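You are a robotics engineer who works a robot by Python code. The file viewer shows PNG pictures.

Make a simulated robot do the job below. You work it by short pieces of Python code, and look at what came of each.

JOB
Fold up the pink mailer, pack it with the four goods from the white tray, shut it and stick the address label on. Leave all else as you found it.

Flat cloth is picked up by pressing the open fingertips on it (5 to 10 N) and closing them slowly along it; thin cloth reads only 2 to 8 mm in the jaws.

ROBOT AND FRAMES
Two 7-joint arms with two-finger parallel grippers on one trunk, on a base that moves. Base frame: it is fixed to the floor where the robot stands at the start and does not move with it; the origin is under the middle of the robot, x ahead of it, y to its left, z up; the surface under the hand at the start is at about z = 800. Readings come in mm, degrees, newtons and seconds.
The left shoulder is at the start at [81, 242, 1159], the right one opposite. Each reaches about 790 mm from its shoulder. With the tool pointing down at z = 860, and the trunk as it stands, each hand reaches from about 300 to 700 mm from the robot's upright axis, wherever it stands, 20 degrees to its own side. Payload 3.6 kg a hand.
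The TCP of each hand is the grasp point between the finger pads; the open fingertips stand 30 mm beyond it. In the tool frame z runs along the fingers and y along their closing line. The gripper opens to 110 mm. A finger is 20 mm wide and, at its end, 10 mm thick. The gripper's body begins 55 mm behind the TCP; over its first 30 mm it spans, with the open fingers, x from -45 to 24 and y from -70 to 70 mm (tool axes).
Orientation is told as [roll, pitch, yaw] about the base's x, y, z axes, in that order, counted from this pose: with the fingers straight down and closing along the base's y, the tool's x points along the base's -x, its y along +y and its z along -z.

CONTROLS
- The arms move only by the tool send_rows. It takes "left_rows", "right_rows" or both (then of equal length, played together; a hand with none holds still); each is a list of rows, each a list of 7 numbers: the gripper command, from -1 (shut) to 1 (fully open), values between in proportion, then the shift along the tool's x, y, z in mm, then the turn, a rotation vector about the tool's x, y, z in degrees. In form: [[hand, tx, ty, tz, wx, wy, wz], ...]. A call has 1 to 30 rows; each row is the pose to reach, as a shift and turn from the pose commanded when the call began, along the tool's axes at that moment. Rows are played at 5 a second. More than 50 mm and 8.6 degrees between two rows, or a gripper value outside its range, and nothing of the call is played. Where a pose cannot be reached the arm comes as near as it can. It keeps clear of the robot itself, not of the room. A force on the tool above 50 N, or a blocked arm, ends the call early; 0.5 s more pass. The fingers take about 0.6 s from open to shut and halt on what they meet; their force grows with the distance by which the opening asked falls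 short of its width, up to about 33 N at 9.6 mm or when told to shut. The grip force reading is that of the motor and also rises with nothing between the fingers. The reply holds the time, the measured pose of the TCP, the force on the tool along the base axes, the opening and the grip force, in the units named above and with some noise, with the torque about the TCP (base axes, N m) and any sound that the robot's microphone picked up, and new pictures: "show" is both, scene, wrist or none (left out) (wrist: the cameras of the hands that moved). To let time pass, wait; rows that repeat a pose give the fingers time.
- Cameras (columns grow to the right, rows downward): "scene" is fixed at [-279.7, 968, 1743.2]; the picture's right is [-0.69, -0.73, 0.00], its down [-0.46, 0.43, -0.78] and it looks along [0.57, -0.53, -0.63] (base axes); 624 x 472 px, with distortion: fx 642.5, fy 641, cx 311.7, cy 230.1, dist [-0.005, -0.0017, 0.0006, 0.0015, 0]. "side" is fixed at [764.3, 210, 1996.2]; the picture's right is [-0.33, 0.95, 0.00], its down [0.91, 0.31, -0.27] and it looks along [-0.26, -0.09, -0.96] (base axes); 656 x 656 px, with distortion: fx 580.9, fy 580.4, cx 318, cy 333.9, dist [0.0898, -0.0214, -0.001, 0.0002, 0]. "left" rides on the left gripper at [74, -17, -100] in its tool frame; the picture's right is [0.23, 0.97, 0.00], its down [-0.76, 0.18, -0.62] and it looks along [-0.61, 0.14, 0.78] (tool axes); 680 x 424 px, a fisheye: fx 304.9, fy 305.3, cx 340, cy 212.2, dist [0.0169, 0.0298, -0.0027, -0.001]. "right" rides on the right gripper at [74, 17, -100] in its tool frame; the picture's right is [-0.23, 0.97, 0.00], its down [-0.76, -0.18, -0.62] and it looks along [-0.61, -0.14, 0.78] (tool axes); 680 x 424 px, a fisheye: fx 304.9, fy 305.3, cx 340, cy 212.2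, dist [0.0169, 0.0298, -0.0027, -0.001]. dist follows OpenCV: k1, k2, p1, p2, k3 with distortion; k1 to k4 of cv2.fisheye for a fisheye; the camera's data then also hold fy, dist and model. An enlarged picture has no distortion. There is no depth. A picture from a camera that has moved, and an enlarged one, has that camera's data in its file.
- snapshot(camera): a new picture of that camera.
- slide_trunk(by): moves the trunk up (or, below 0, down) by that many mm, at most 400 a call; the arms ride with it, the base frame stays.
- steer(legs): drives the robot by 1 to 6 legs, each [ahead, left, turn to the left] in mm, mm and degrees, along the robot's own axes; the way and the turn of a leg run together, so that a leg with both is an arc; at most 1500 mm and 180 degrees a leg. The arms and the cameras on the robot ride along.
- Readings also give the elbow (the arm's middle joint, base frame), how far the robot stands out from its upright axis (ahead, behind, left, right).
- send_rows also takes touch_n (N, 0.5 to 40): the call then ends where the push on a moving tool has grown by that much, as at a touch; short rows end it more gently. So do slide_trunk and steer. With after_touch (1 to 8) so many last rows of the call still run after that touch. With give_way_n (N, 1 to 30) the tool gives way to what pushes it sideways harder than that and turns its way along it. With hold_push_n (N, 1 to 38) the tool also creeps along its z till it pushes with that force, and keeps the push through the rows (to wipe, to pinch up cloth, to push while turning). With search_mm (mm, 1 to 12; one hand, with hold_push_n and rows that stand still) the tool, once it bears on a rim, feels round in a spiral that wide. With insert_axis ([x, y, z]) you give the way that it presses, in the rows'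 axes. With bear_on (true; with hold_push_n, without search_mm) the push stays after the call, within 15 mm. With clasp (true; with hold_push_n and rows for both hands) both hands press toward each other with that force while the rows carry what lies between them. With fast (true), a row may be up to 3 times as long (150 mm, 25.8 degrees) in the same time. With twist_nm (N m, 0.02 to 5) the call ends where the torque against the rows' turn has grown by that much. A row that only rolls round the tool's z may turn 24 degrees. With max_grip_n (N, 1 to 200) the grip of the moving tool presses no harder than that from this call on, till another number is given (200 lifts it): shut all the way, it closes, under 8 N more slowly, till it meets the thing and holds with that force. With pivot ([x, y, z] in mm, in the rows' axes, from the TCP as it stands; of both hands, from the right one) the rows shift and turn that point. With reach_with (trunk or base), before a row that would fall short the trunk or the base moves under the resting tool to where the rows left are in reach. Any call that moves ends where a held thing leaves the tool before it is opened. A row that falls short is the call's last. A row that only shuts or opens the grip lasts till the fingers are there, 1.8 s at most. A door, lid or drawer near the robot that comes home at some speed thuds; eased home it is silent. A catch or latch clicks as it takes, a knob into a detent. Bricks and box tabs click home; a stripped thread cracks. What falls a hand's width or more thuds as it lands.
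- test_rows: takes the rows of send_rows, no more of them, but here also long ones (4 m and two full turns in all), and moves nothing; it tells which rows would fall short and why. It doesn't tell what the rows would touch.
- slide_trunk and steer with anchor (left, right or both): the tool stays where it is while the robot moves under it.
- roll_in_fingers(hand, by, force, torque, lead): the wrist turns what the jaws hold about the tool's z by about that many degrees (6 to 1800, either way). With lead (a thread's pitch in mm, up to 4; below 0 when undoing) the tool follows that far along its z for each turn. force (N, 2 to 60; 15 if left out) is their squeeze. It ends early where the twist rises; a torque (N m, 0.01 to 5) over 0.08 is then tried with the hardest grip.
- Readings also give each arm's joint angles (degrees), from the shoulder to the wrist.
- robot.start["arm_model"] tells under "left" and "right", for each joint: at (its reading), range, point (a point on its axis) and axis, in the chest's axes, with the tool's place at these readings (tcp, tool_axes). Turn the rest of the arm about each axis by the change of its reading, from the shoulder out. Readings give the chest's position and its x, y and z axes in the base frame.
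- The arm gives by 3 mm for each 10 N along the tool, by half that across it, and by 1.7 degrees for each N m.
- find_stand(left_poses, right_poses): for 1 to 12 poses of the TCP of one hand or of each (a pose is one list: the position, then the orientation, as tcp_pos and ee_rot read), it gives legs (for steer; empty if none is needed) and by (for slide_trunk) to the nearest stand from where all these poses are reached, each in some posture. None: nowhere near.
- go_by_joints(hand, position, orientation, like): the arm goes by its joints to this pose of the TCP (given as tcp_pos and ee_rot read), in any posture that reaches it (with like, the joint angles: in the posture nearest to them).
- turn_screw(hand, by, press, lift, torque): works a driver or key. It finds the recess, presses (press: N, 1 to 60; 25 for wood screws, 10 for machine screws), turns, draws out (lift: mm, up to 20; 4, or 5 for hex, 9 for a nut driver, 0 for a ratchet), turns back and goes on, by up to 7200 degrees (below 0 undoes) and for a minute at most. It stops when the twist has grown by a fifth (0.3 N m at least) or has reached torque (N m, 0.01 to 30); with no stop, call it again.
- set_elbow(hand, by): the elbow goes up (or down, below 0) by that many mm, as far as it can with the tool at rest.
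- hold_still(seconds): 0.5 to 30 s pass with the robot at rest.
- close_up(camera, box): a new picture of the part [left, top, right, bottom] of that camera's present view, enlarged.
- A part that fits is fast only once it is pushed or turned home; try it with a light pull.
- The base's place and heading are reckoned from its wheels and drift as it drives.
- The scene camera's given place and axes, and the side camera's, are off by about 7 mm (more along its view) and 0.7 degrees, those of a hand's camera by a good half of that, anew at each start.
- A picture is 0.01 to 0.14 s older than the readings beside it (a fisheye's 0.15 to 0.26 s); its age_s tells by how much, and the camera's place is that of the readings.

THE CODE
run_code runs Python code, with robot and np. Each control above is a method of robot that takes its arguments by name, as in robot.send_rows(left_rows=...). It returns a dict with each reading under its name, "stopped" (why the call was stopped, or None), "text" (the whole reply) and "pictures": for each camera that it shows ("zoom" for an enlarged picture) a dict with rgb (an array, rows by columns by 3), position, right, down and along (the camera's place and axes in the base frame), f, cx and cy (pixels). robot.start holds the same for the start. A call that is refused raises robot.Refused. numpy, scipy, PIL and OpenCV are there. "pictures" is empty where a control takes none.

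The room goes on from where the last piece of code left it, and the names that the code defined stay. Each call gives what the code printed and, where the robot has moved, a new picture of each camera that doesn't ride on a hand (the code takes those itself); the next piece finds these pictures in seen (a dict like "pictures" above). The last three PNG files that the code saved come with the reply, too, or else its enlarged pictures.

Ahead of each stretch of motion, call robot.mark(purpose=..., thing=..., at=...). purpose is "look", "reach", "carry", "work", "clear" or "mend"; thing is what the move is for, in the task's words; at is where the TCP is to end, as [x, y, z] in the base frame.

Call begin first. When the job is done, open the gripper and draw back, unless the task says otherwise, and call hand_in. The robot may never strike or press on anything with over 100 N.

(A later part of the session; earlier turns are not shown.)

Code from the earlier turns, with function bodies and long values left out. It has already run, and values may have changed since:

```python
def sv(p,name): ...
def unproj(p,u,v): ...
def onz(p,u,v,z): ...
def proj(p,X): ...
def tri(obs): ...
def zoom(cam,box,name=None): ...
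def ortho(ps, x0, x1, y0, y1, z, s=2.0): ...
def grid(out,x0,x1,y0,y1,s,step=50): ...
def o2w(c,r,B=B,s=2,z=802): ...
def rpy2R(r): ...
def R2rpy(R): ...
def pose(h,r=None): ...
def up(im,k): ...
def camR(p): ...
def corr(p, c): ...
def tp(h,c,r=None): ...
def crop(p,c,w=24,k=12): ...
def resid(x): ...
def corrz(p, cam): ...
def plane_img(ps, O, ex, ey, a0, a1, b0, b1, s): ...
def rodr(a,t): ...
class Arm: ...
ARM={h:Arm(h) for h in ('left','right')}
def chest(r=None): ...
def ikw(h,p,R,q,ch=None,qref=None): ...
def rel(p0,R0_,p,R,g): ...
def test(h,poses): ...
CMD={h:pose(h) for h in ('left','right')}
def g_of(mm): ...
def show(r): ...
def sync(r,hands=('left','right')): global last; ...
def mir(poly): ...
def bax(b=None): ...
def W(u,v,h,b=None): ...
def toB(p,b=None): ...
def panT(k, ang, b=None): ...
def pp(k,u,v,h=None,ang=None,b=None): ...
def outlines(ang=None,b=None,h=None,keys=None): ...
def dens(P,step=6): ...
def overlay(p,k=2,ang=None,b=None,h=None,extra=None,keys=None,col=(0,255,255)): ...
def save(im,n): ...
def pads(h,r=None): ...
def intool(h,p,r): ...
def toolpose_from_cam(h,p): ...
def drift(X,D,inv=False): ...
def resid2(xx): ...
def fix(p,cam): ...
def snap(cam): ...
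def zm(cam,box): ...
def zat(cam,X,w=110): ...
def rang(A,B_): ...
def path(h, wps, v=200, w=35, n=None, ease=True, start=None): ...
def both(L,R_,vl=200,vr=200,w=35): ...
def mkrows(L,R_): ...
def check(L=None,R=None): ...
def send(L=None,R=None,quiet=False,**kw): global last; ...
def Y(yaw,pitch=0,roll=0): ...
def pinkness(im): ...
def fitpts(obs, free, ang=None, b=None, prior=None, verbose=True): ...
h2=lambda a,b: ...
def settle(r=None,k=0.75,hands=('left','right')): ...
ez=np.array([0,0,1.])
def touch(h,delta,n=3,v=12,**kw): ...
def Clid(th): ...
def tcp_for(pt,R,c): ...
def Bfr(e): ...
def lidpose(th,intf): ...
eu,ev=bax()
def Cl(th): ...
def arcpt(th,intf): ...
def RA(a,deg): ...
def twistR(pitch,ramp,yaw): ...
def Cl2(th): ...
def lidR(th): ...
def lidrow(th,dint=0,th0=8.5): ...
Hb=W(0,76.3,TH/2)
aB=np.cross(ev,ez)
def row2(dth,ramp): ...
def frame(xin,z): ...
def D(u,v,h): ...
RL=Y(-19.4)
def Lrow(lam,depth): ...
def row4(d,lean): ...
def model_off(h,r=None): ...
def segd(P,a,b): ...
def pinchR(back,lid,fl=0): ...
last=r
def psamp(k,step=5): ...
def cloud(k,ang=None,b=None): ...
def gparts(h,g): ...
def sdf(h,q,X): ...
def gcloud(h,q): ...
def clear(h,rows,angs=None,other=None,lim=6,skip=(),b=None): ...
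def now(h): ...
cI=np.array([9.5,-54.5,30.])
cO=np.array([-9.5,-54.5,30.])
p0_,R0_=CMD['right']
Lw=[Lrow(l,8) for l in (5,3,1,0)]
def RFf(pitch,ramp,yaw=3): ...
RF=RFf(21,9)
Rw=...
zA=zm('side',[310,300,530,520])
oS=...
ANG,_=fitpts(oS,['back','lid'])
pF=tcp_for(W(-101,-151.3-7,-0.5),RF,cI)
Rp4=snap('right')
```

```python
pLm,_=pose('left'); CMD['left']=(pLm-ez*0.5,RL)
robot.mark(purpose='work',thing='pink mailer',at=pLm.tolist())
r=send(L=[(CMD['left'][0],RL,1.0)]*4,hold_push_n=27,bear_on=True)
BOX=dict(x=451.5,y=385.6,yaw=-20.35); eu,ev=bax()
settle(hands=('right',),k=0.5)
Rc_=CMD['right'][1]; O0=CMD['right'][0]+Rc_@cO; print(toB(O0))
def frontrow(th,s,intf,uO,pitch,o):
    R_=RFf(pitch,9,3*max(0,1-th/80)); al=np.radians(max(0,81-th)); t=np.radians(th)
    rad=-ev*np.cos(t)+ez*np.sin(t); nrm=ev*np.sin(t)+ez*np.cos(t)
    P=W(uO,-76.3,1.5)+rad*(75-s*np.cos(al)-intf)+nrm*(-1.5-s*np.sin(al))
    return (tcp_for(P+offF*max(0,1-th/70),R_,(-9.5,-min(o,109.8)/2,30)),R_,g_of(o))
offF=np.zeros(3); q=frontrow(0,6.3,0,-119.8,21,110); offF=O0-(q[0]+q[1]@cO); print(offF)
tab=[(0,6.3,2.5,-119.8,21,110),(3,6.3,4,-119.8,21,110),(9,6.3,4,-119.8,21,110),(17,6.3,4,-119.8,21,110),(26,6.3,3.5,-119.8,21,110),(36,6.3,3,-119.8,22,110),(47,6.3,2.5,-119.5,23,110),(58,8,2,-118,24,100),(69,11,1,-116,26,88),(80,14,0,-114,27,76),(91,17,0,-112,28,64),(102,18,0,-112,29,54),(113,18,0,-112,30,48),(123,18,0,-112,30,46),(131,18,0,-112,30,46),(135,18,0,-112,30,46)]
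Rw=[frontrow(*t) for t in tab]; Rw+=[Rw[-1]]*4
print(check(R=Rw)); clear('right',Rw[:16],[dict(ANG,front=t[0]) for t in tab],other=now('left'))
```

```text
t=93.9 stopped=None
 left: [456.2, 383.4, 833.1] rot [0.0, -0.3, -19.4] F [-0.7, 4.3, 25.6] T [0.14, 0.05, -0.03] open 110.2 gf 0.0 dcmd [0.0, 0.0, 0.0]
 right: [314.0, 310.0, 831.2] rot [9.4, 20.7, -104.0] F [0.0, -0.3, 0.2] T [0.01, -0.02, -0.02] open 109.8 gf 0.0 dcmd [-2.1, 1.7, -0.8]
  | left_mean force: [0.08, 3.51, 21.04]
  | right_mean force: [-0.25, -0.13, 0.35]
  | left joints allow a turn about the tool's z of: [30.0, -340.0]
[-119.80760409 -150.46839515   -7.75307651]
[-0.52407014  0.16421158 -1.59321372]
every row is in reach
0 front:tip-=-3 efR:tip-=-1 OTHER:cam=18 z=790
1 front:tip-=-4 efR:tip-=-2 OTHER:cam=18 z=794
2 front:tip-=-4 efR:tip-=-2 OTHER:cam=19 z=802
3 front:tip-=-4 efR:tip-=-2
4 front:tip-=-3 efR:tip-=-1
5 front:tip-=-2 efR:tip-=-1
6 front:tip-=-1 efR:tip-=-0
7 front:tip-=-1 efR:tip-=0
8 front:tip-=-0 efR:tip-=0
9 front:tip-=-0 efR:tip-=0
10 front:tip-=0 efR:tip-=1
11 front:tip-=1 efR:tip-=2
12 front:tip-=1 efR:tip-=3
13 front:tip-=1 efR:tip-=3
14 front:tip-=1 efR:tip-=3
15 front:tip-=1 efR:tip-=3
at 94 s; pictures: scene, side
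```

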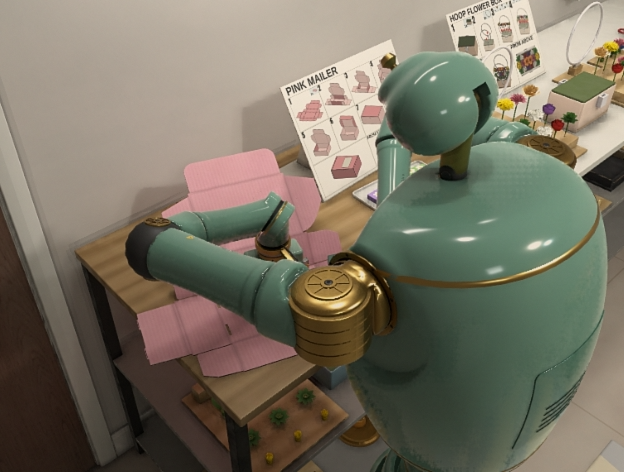

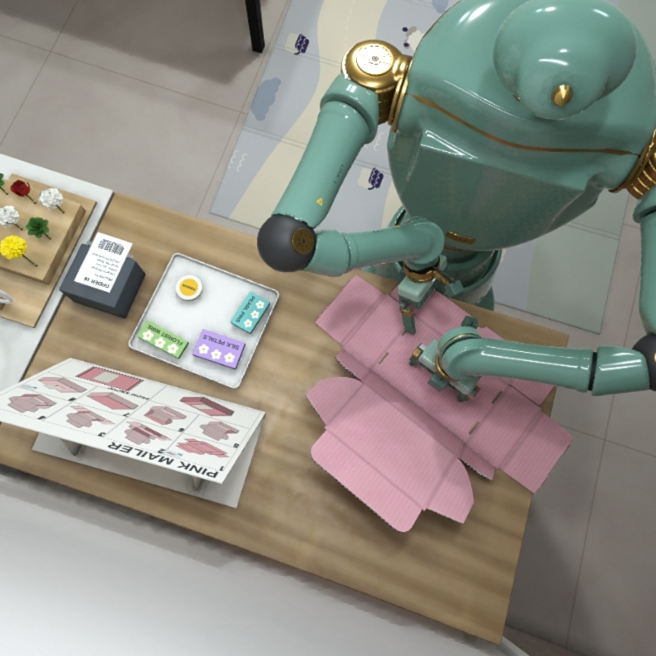

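```python
CMD['right']=(pose('right')[0],Rc_)
O0=np.array([316.0,308.5,832.0])+Rc_@cO
offF=np.zeros(3); q=frontrow(0,6.3,0,-119.8,21,110); offF=O0-(q[0]+q[1]@cO); print(offF)
Rw=[frontrow(*t) for t in tab]; Rw+=[Rw[-1]]*5
robot.mark(purpose='work',thing='pink mailer',at=Rw[-1][0].tolist())
r=send(R=Rw)
ANG['front']=133
Rp4=snap('right'); save(overlay(Rp4,extra=pads('right')),'a.png')
zA=zm('side',[330,250,550,470]); save(overlay(zA),'b.png')
print(toB(pads('right')).round(1))
```

```text
[ 0.44201145 -0.49254634 -1.19642533]
t=94.9 stopped=stopped in row 3 (left hand): the force on the tool passed its limit at 68 N (the readings are from after the stop); the commanded pose is now the measured one
 left: [457.3, 382.5, 833.3] rot [-0.1, -0.4, -19.2] F [0.3, -1.1, 1.2] T [0.0, -0.01, 0.02] open 110.1 gf 0.2 dcmd [1.1, -0.9, 0.2]
 right: [318.2, 308.0, 837.8] rot [8.8, 20.6, -104.0] F [-0.1, 0.1, 0.5] T [0.0, 0.01, 0.03] open 109.8 gf 0.1 dcmd [0.0, 0.0, 0.0]
  | right joints allow a turn about the tool's z of: [140.0, -250.0]
  | stops so far: 1, the hardest at 68 N
  | stopped in row 3 (left hand): the force on the tool passed its limit at 68 N (the readings are from after the stop); the commanded pose is now the measured one
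[[ -96.3  -41.3   21.3]
 [-114.   -39.4   14.6]
 [-102.5 -149.8    5.5]
 [-120.1 -147.9   -1.2]]
at 95 s; hardest force stop 68 N; pictures: scene, side, a.png, b.png
```

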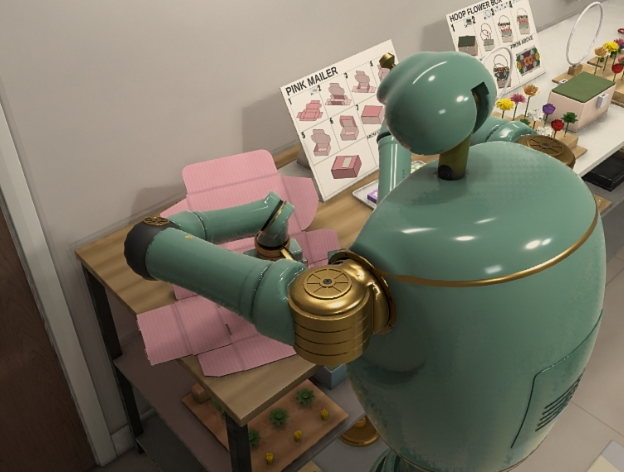

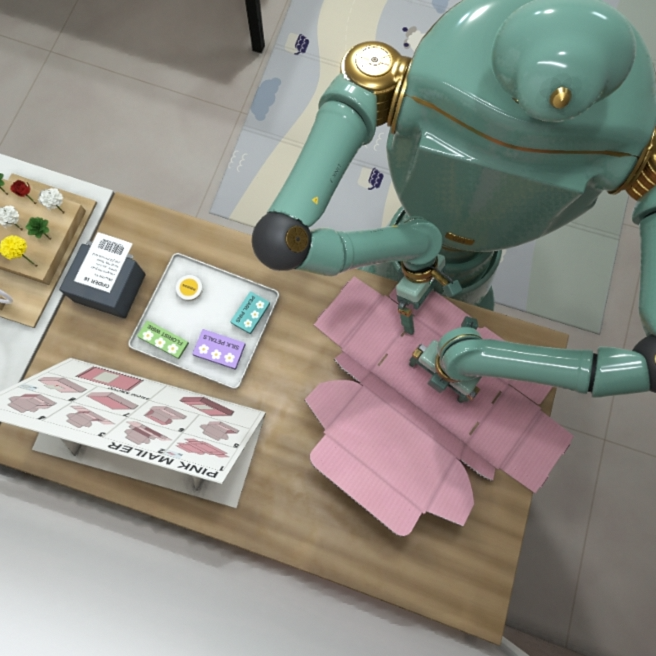

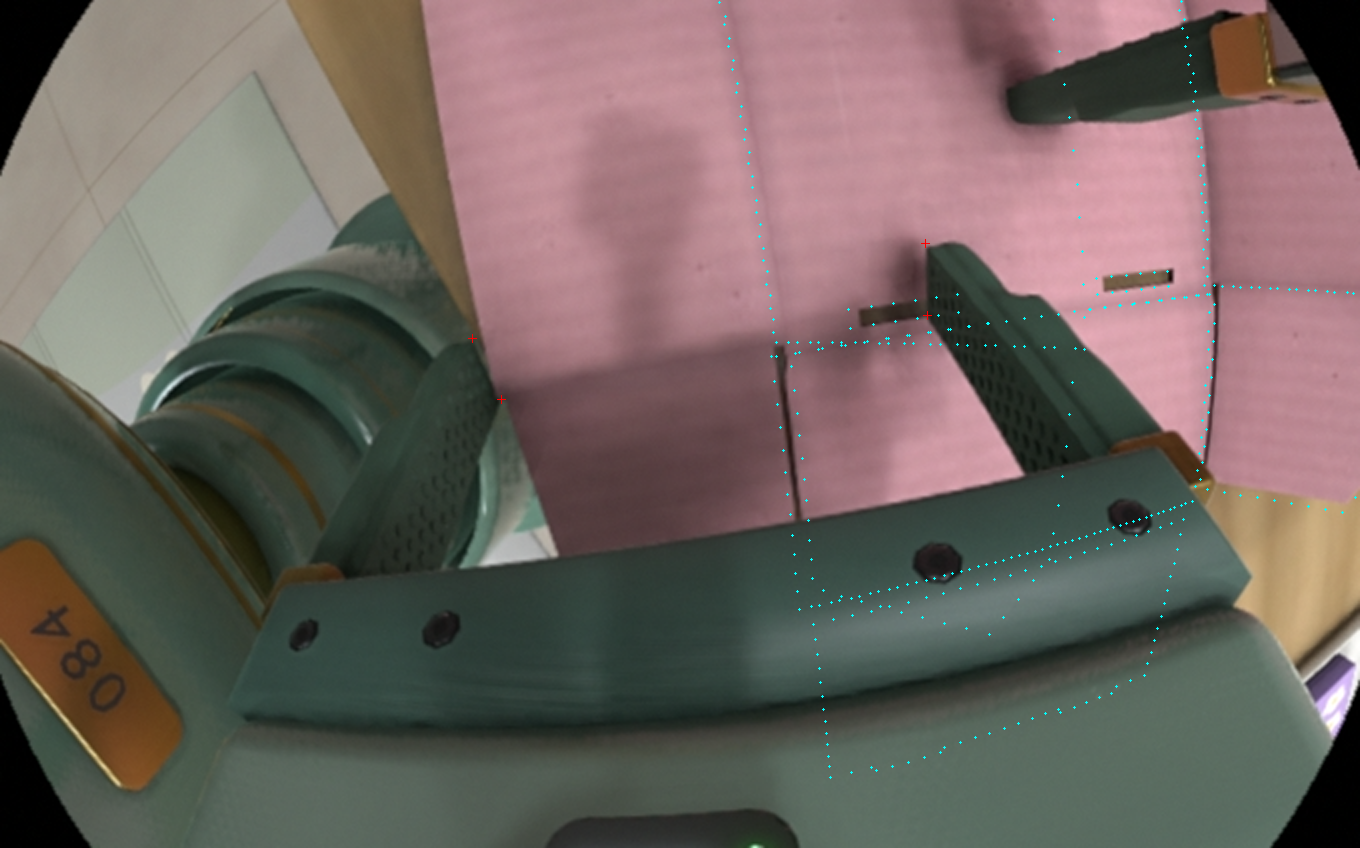

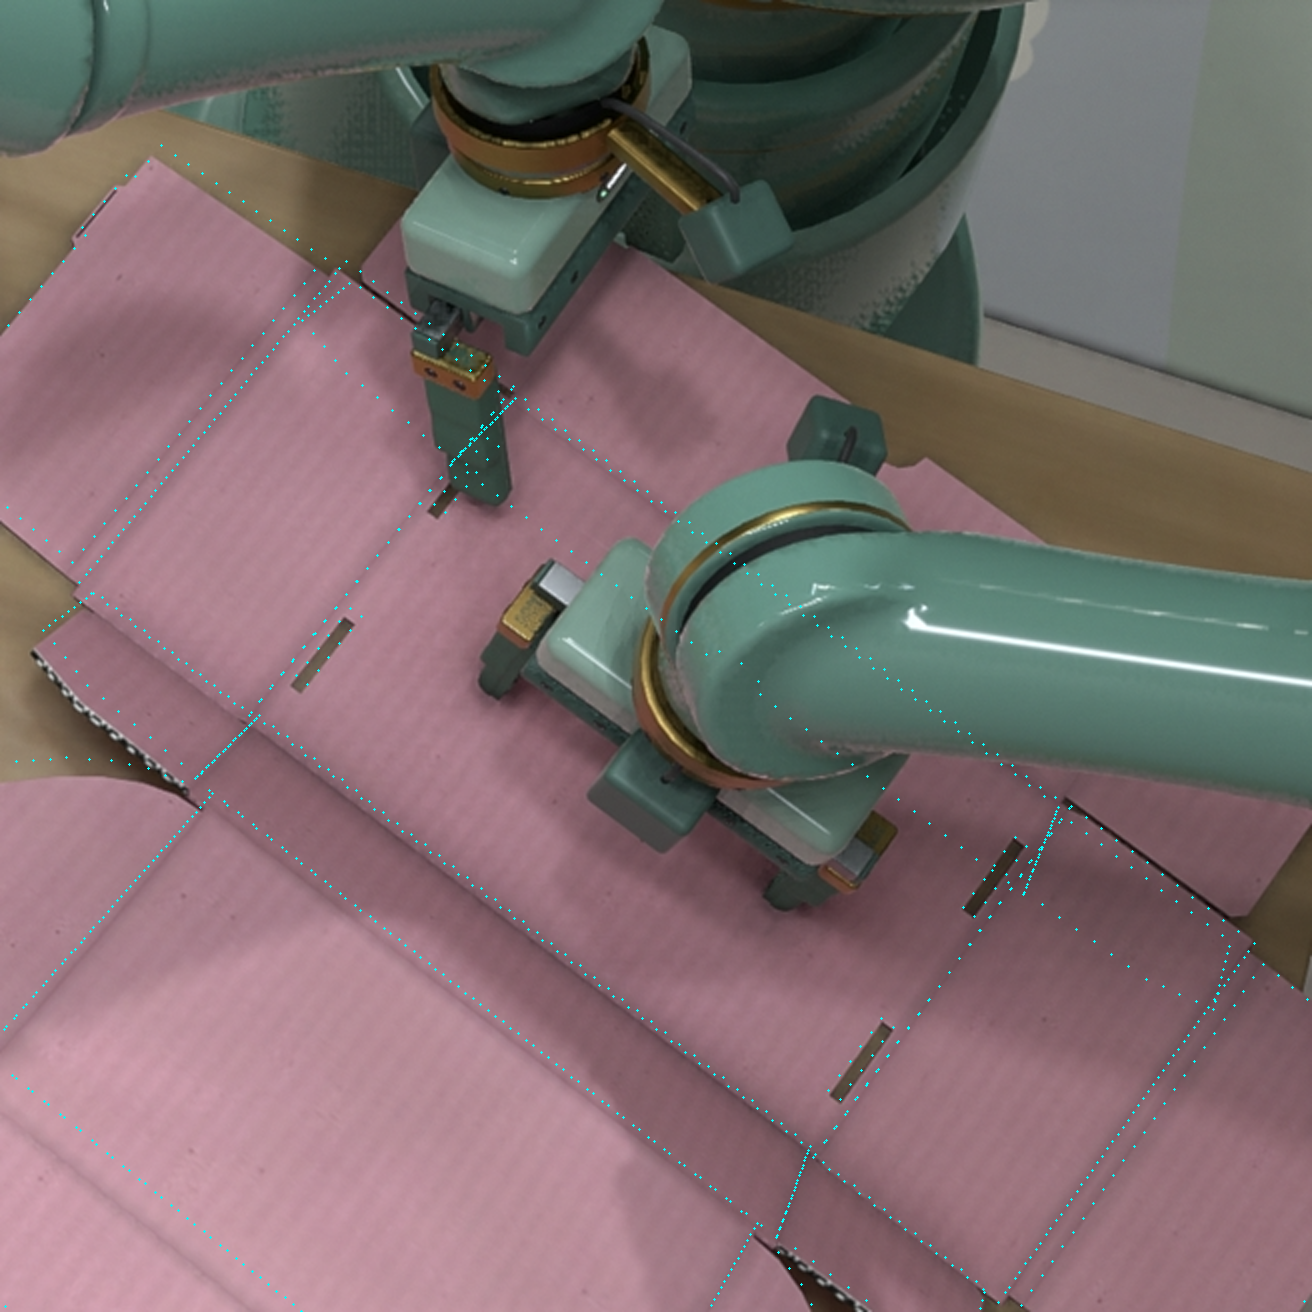

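```python
import inspect
ANG['front']=0
sA=snap('side'); cA=snap('scene')
save(overlay(sA,2),'a.png'); save(overlay(cA,2),'b.png')
print(tab, offF, cI, cO)
print(last['text'])
```

```text
[(0, 6.3, 2.5, -119.8, 21, 110), (3, 6.3, 4, -119.8, 21, 110), (9, 6.3, 4, -119.8, 21, 110), (17, 6.3, 4, -119.8, 21, 110), (26, 6.3, 3.5, -119.8, 21, 110), (36, 6.3, 3, -119.8, 22, 110), (47, 6.3, 2.5, -119.5, 23, 110), (58, 8, 2, -118, 24, 100), (69, 11, 1, -116, 26, 88), (80, 14, 0, -114, 27, 76), (91, 17, 0, -112, 28, 64), (102, 18, 0, -112, 29, 54), (113, 18, 0, -112, 30, 48), (123, 18, 0, -112, 30, 46), (131, 18, 0, -112, 30, 46), (135, 18, 0, -112, 30, 46)] [ 0.44201145 -0.49254634 -1.19642533] [  9.5 -54.5  30. ] [ -9.5 -54.5  30. ]
clock: 94.9
left_tcp_pos: [457.3, 382.5, 833.3]
left_ee_rot: [-0.1, -0.4, -19.2]
left_ft_force: [0.3, -1.1, 1.2]
left_ft_torque: [0.0, -0.01, 0.02]
left_opening: 110.1
left_grasp_force: 0.2
left_joint angles: [95.7, 18.2, -109.7, 101.5, -123.9, 83.0, -137.6]
left_elbow: [380.1, 648.5, 1133.0]
right_tcp_pos: [318.2, 308.0, 837.8]
right_ee_rot: [8.8, 20.6, -104.0]
right_ft_force: [-0.1, 0.1, 0.5]
right_ft_torque: [0.0, 0.01, 0.03]
right_opening: 109.8
right_grasp_force: 0.1
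right_joint angles: [104.5, 12.7, -130.5, 137.5, -164.3, 70.2, 50.4]
right_elbow: [388.7, 48.7, 1168.6]
right joints allow a turn about the tool's z of: [140.0, -250.0]
trunk travel left (down, up): [-279.0, 484.0]
robot x, y, heading: [-2.4, 340.3, 0.5]
stands out: [514.0, 270.0, 377.0, 366.0]
chest position: [85.3, 335.7, 1165.8]
chest axes: [[0.982, 0.0053, -0.1889], [-0.0054, 1.0, 0.0], [0.1889, 0.001, 0.982]]
stops so far: 1, the hardest at 68 N
stopped in row 3 (left hand): the force on the tool passed its limit at 68 N (the readings are from after the stop); the commanded pose is now the measured one
at 95 s; pictures: a.png, b.png
```

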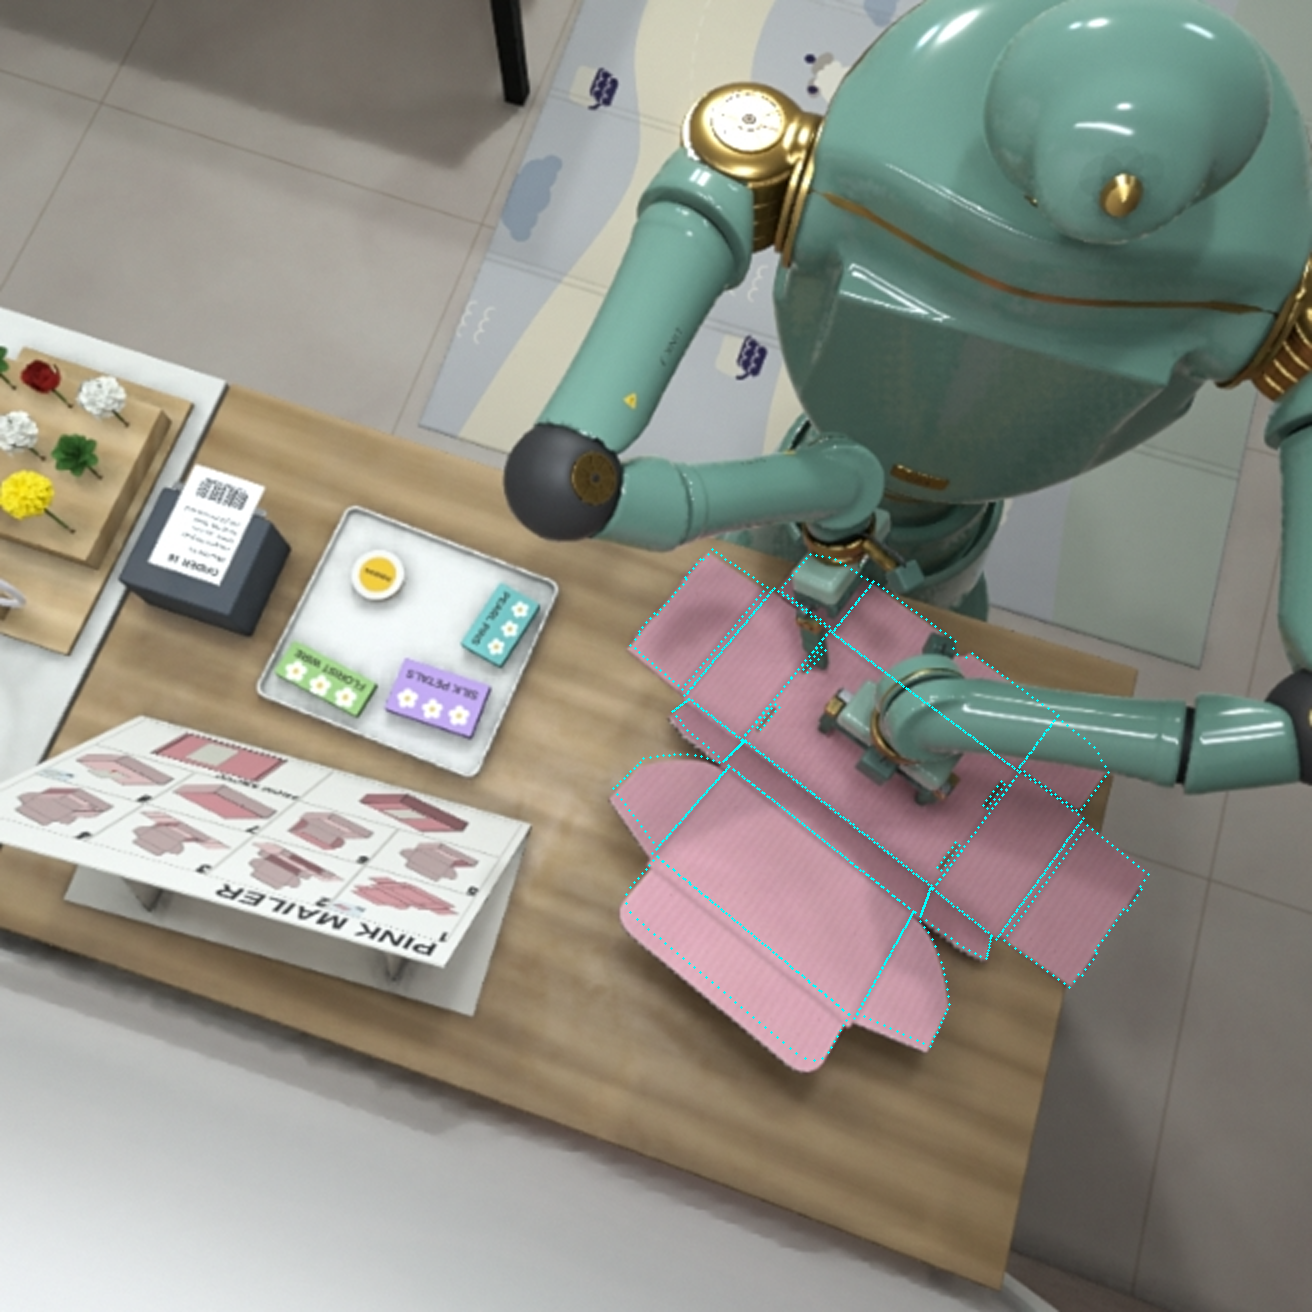

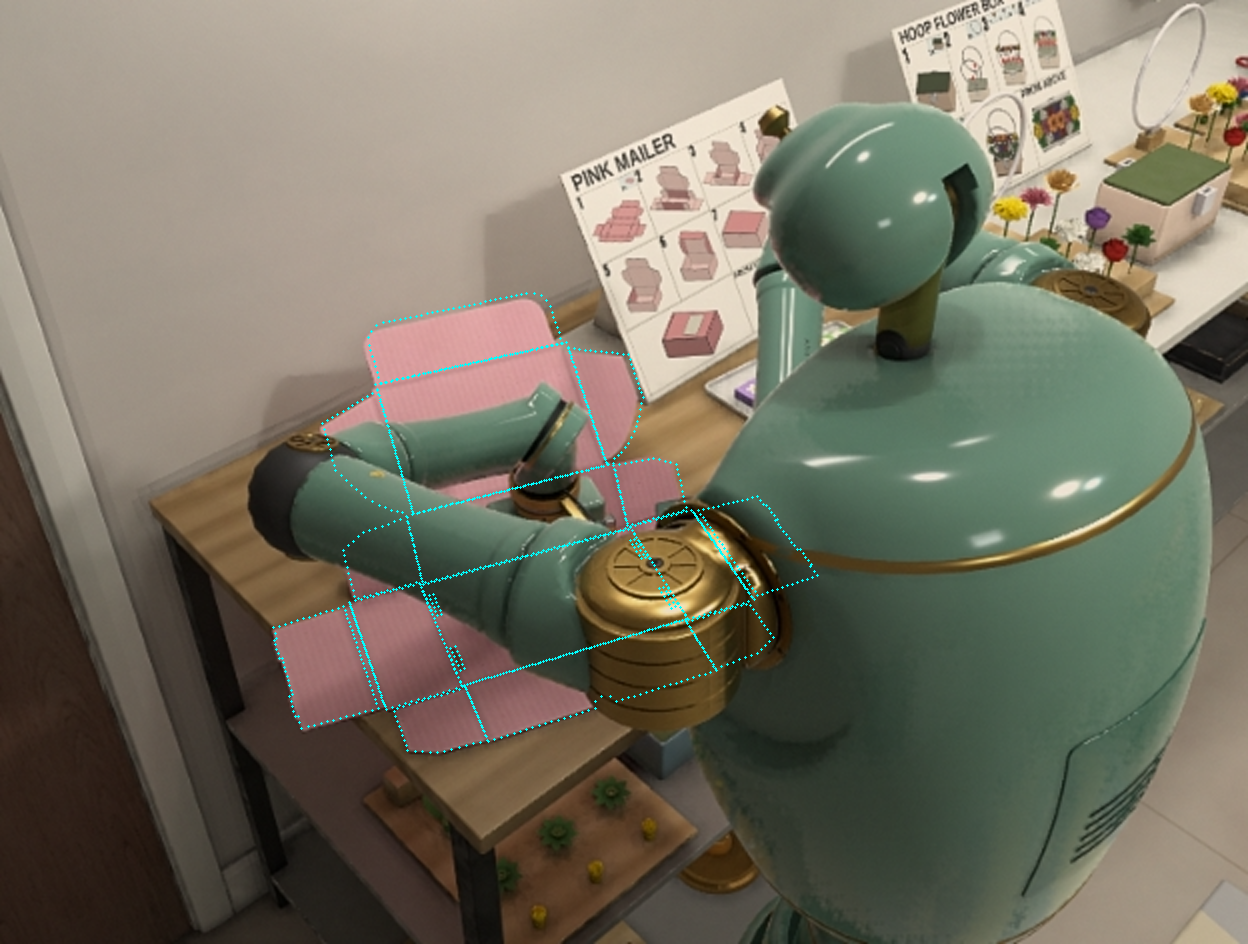

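```python
sync(last)
obs=[(zA,h2(323,655),'base',(-113.9,40.3,3)),(zA,h2(861,1062),'base',(113.9,40.3,3)),(zA,h2(994,877),'base',(113.9,-40.3,3)),(zA,h2(153,156),'inR',(-275.3,-70.4,3)),(zA,h2(34,653),'ebR',(-189.5,133.2,3))]
a_,b_=fitpts(obs,['x','y','yaw','back'])
z1=zm('side',[300,255,450,405]); z2=zm('side',[440,360,590,510])
save(overlay(z1,2,a_,b_),'a.png'); save(overlay(z2,2,a_,b_),'b.png')
rA=snap('right'); save(overlay(rA,2,a_,b_),'c.png')
```

```text
{'x': 453.7, 'y': 385.4, 'yaw': -19.7, 'back': 49.5} res mm [0.6 0.3 0.4 0.5 0.4]
at 95 s; pictures: a.png, b.png, c.png
```

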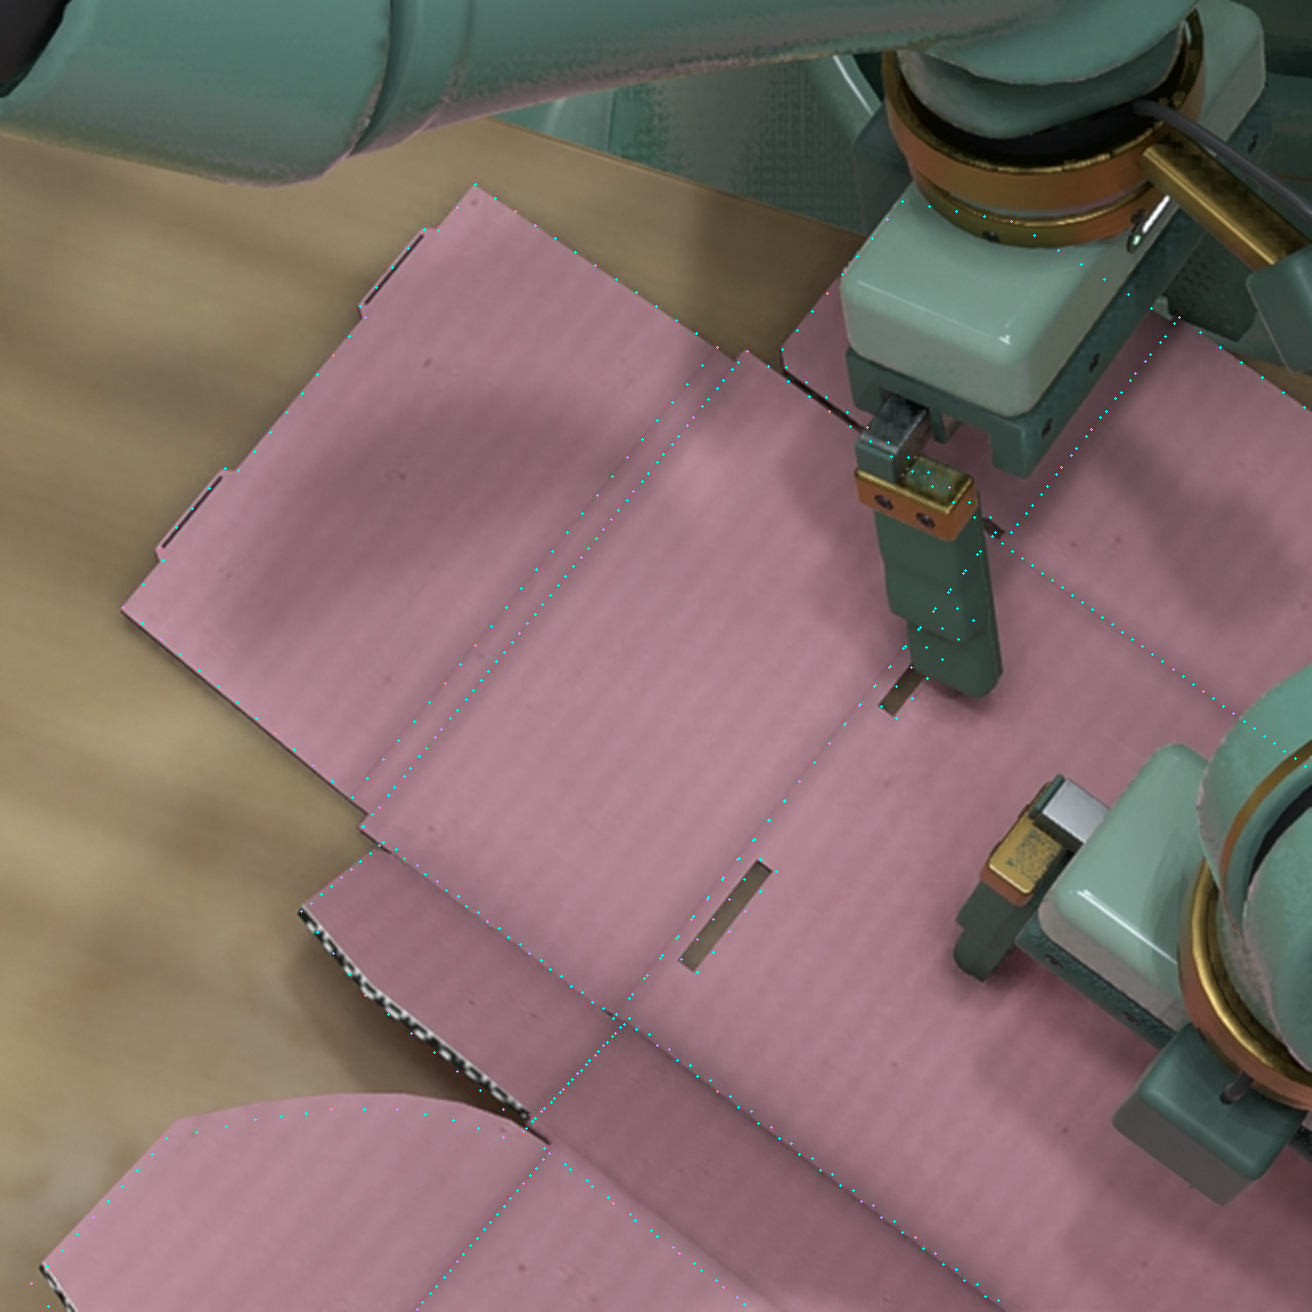

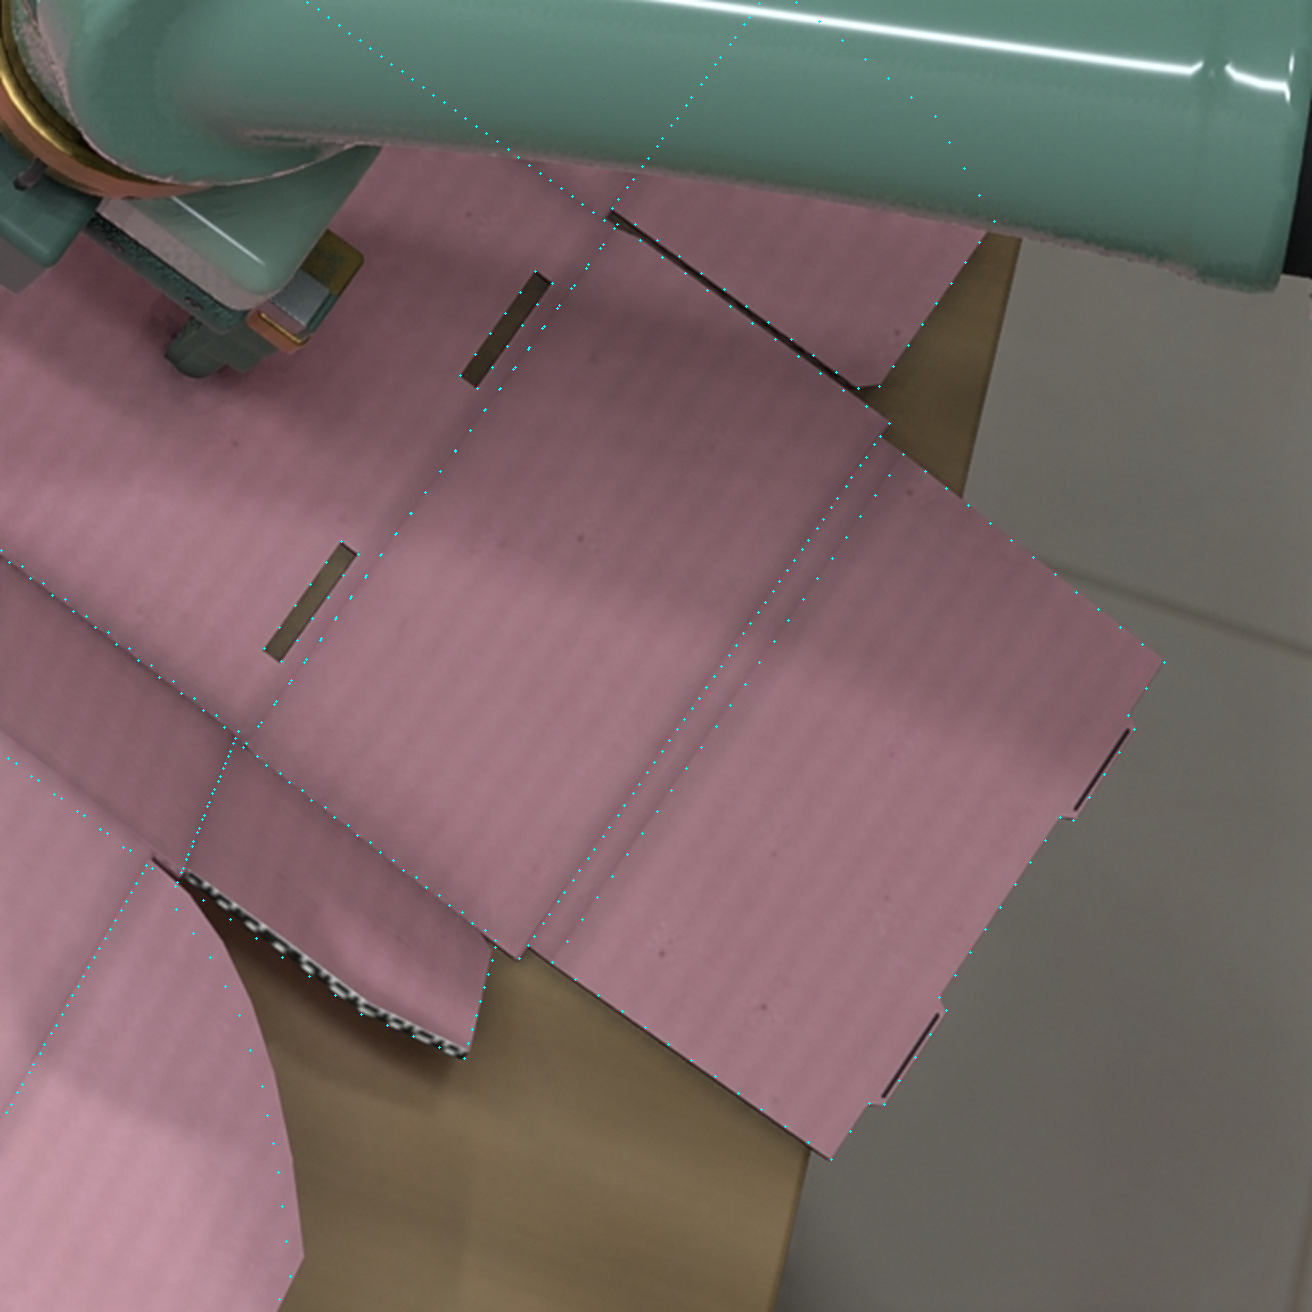

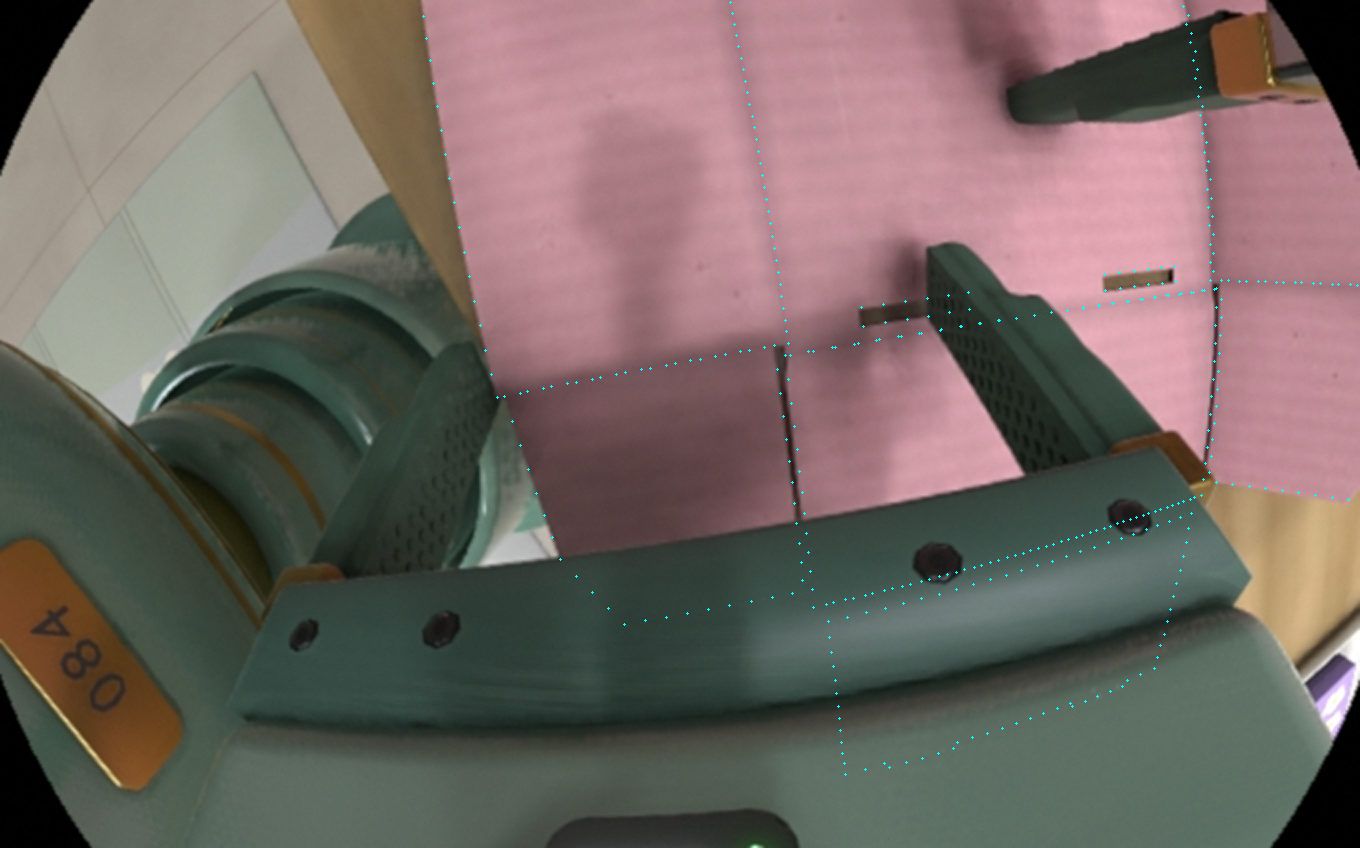

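```python
BOX.update(b_); ANG['back']=49.5
def rebox():
    global eu,ev,aB,Hb
    eu,ev=bax(); aB=np.cross(ev,ez); Hb=W(0,76.3,1.5)
print(aB,Hb); rebox(); print(aB,Hb)
robot.mark(purpose='mend',thing='room for the right arm at the front wall of the pink mailer',at=[318,308,838])
r=robot.slide_trunk(by=100,anchor='both',touch_n=15); sync(r); show(r); print(r['text'])
print(toB(pads('right')).round(1), toB(pads('left')).round(1))
```

```text
[-0.34857205 -0.93728199  0.        ] [521.9146158  359.10395279 801.5       ]
[-0.3365388 -0.9416696  0.       ] [525.53063746 359.74702931 801.5       ]
t=97.3 stopped=None
 left: [457.9, 383.0, 833.8] rot [-0.1, -0.5, -19.3] F [-0.6, -0.5, 3.8] T [0.09, -0.01, -0.01] open 110.1 gf 0.1 dcmd [0.0, 0.0, 0.0]
 right: [315.8, 306.2, 832.7] rot [8.3, 20.4, -104.5] F [-1.6, 1.7, 0.2] T [0.05, 0.11, 0.05] open 109.8 gf 0.0 dcmd [0.0, 0.0, 0.0]
  | right hand out of reach, approached as far as the arm can: row 1
  | stops so far: 1, the hardest at 68 N
clock: 97.3
left_tcp_pos: [457.9, 383.0, 833.8]
left_ee_rot: [-0.1, -0.5, -19.3]
left_ft_force: [-0.6, -0.5, 3.8]
left_ft_torque: [0.09, -0.01, -0.01]
left_opening: 110.1
left_grasp_force: 0.1
left_joint angles: [91.2, 16.7, -111.4, 96.6, -124.4, 79.6, -138.5]
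left_elbow: [374.2, 640.6, 1141.8]
right_tcp_pos: [315.8, 306.2, 832.7]
right_ee_rot: [8.3, 20.4, -104.5]
right_ft_force: [-1.6, 1.7, 0.2]
right_ft_torque: [0.05, 0.11, 0.05]
right_opening: 109.8
right_grasp_force: 0.0
right_joint angles: [98.8, 12.5, -133.3, 131.9, -166.6, 66.8, 50.4]
right_elbow: [382.7, 49.5, 1175.2]
right hand out of reach, approached as far as the arm can: row 1
trunk travel left (down, up): [-310.0, 453.0]
robot x, y, heading: [-2.5, 340.4, 0.5]
stands out: [514.0, 270.0, 372.0, 364.0]
chest position: [76.5, 335.0, 1194.9]
chest axes: [[0.9868, 0.0056, -0.1621], [-0.0057, 1.0, 0.0001], [0.1621, 0.0008, 0.9868]]
stops so far: 1, the hardest at 68 N
[[ -99.3  -46.2   15.6]
 [-117.   -44.6    9. ]
 [-103.6 -154.9    0.8]
 [-121.3 -153.3   -5.9]] [[ 54.1  -4.8   3.6]
 [ 54.2  14.2   3.8]
 [-56.   -4.1   3.8]
 [-55.9  14.9   4. ]]
at 97 s; pictures: scene, side
```

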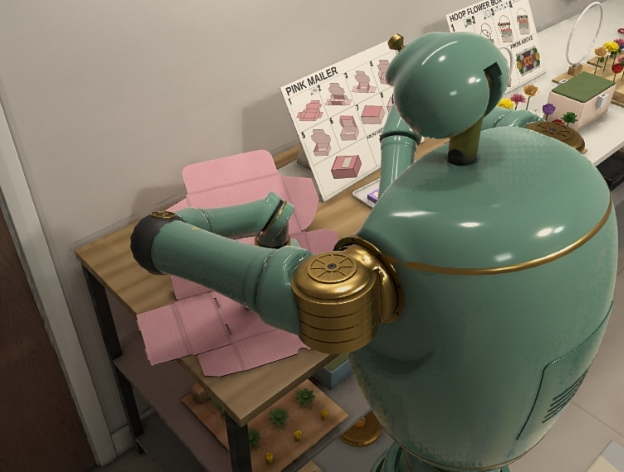

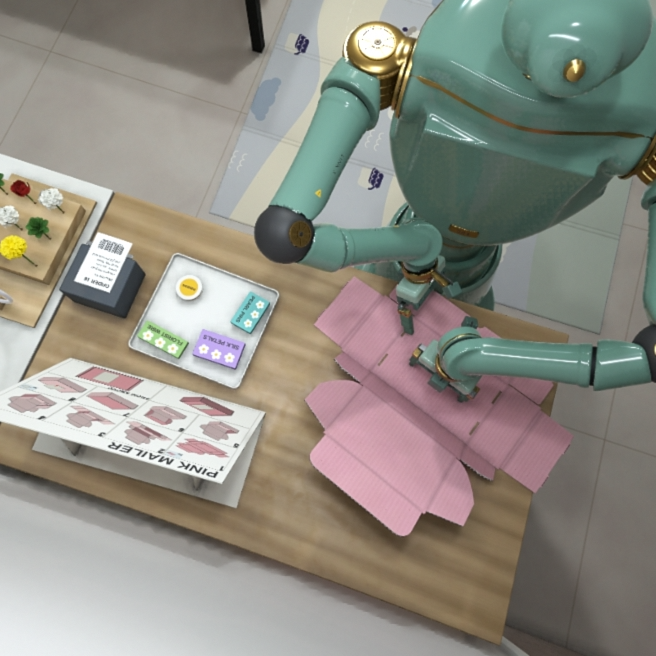

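```python
print([m for m in dir(ARM['right']) if not m.startswith('_')])
rowsF=[frontrow(*t) for t in tab]
for dx,dy in [(0,0),(40,0),(80,0),(120,0),(80,-60)]:
    rr=[(p+np.array([dx,dy,0]),R_,g) for p,R_,g in rowsF]
    LL=[(CMD['left'][0]+D(45,0,0)+np.array([dx,dy,0]),CMD['left'][1],1.0)]
    print(dx,dy,check(LL,rr))
```

```text
['R', 'ax', 'fk', 'ik', 'lim', 'pt', 'q0', 'tcp']
0 0 every row is in reach
40 0 every row is in reach
80 0 every row is in reach
120 0 left hand would fall short: row 1, 2, 3, 4, 5, 6, 7, 8, 9, 10, 11, 12, 13, 14, 15, 16 (row 1: joint 7 at its end (1 is at the shoulder); short by 15.0 mm and 0.0 degrees; another posture of the arm reaches the last pose; with reach_with the robot looks for a place from which the rows are in reach)
80 -60 every row is in reach
at 97 s; pictures: scene, side
```

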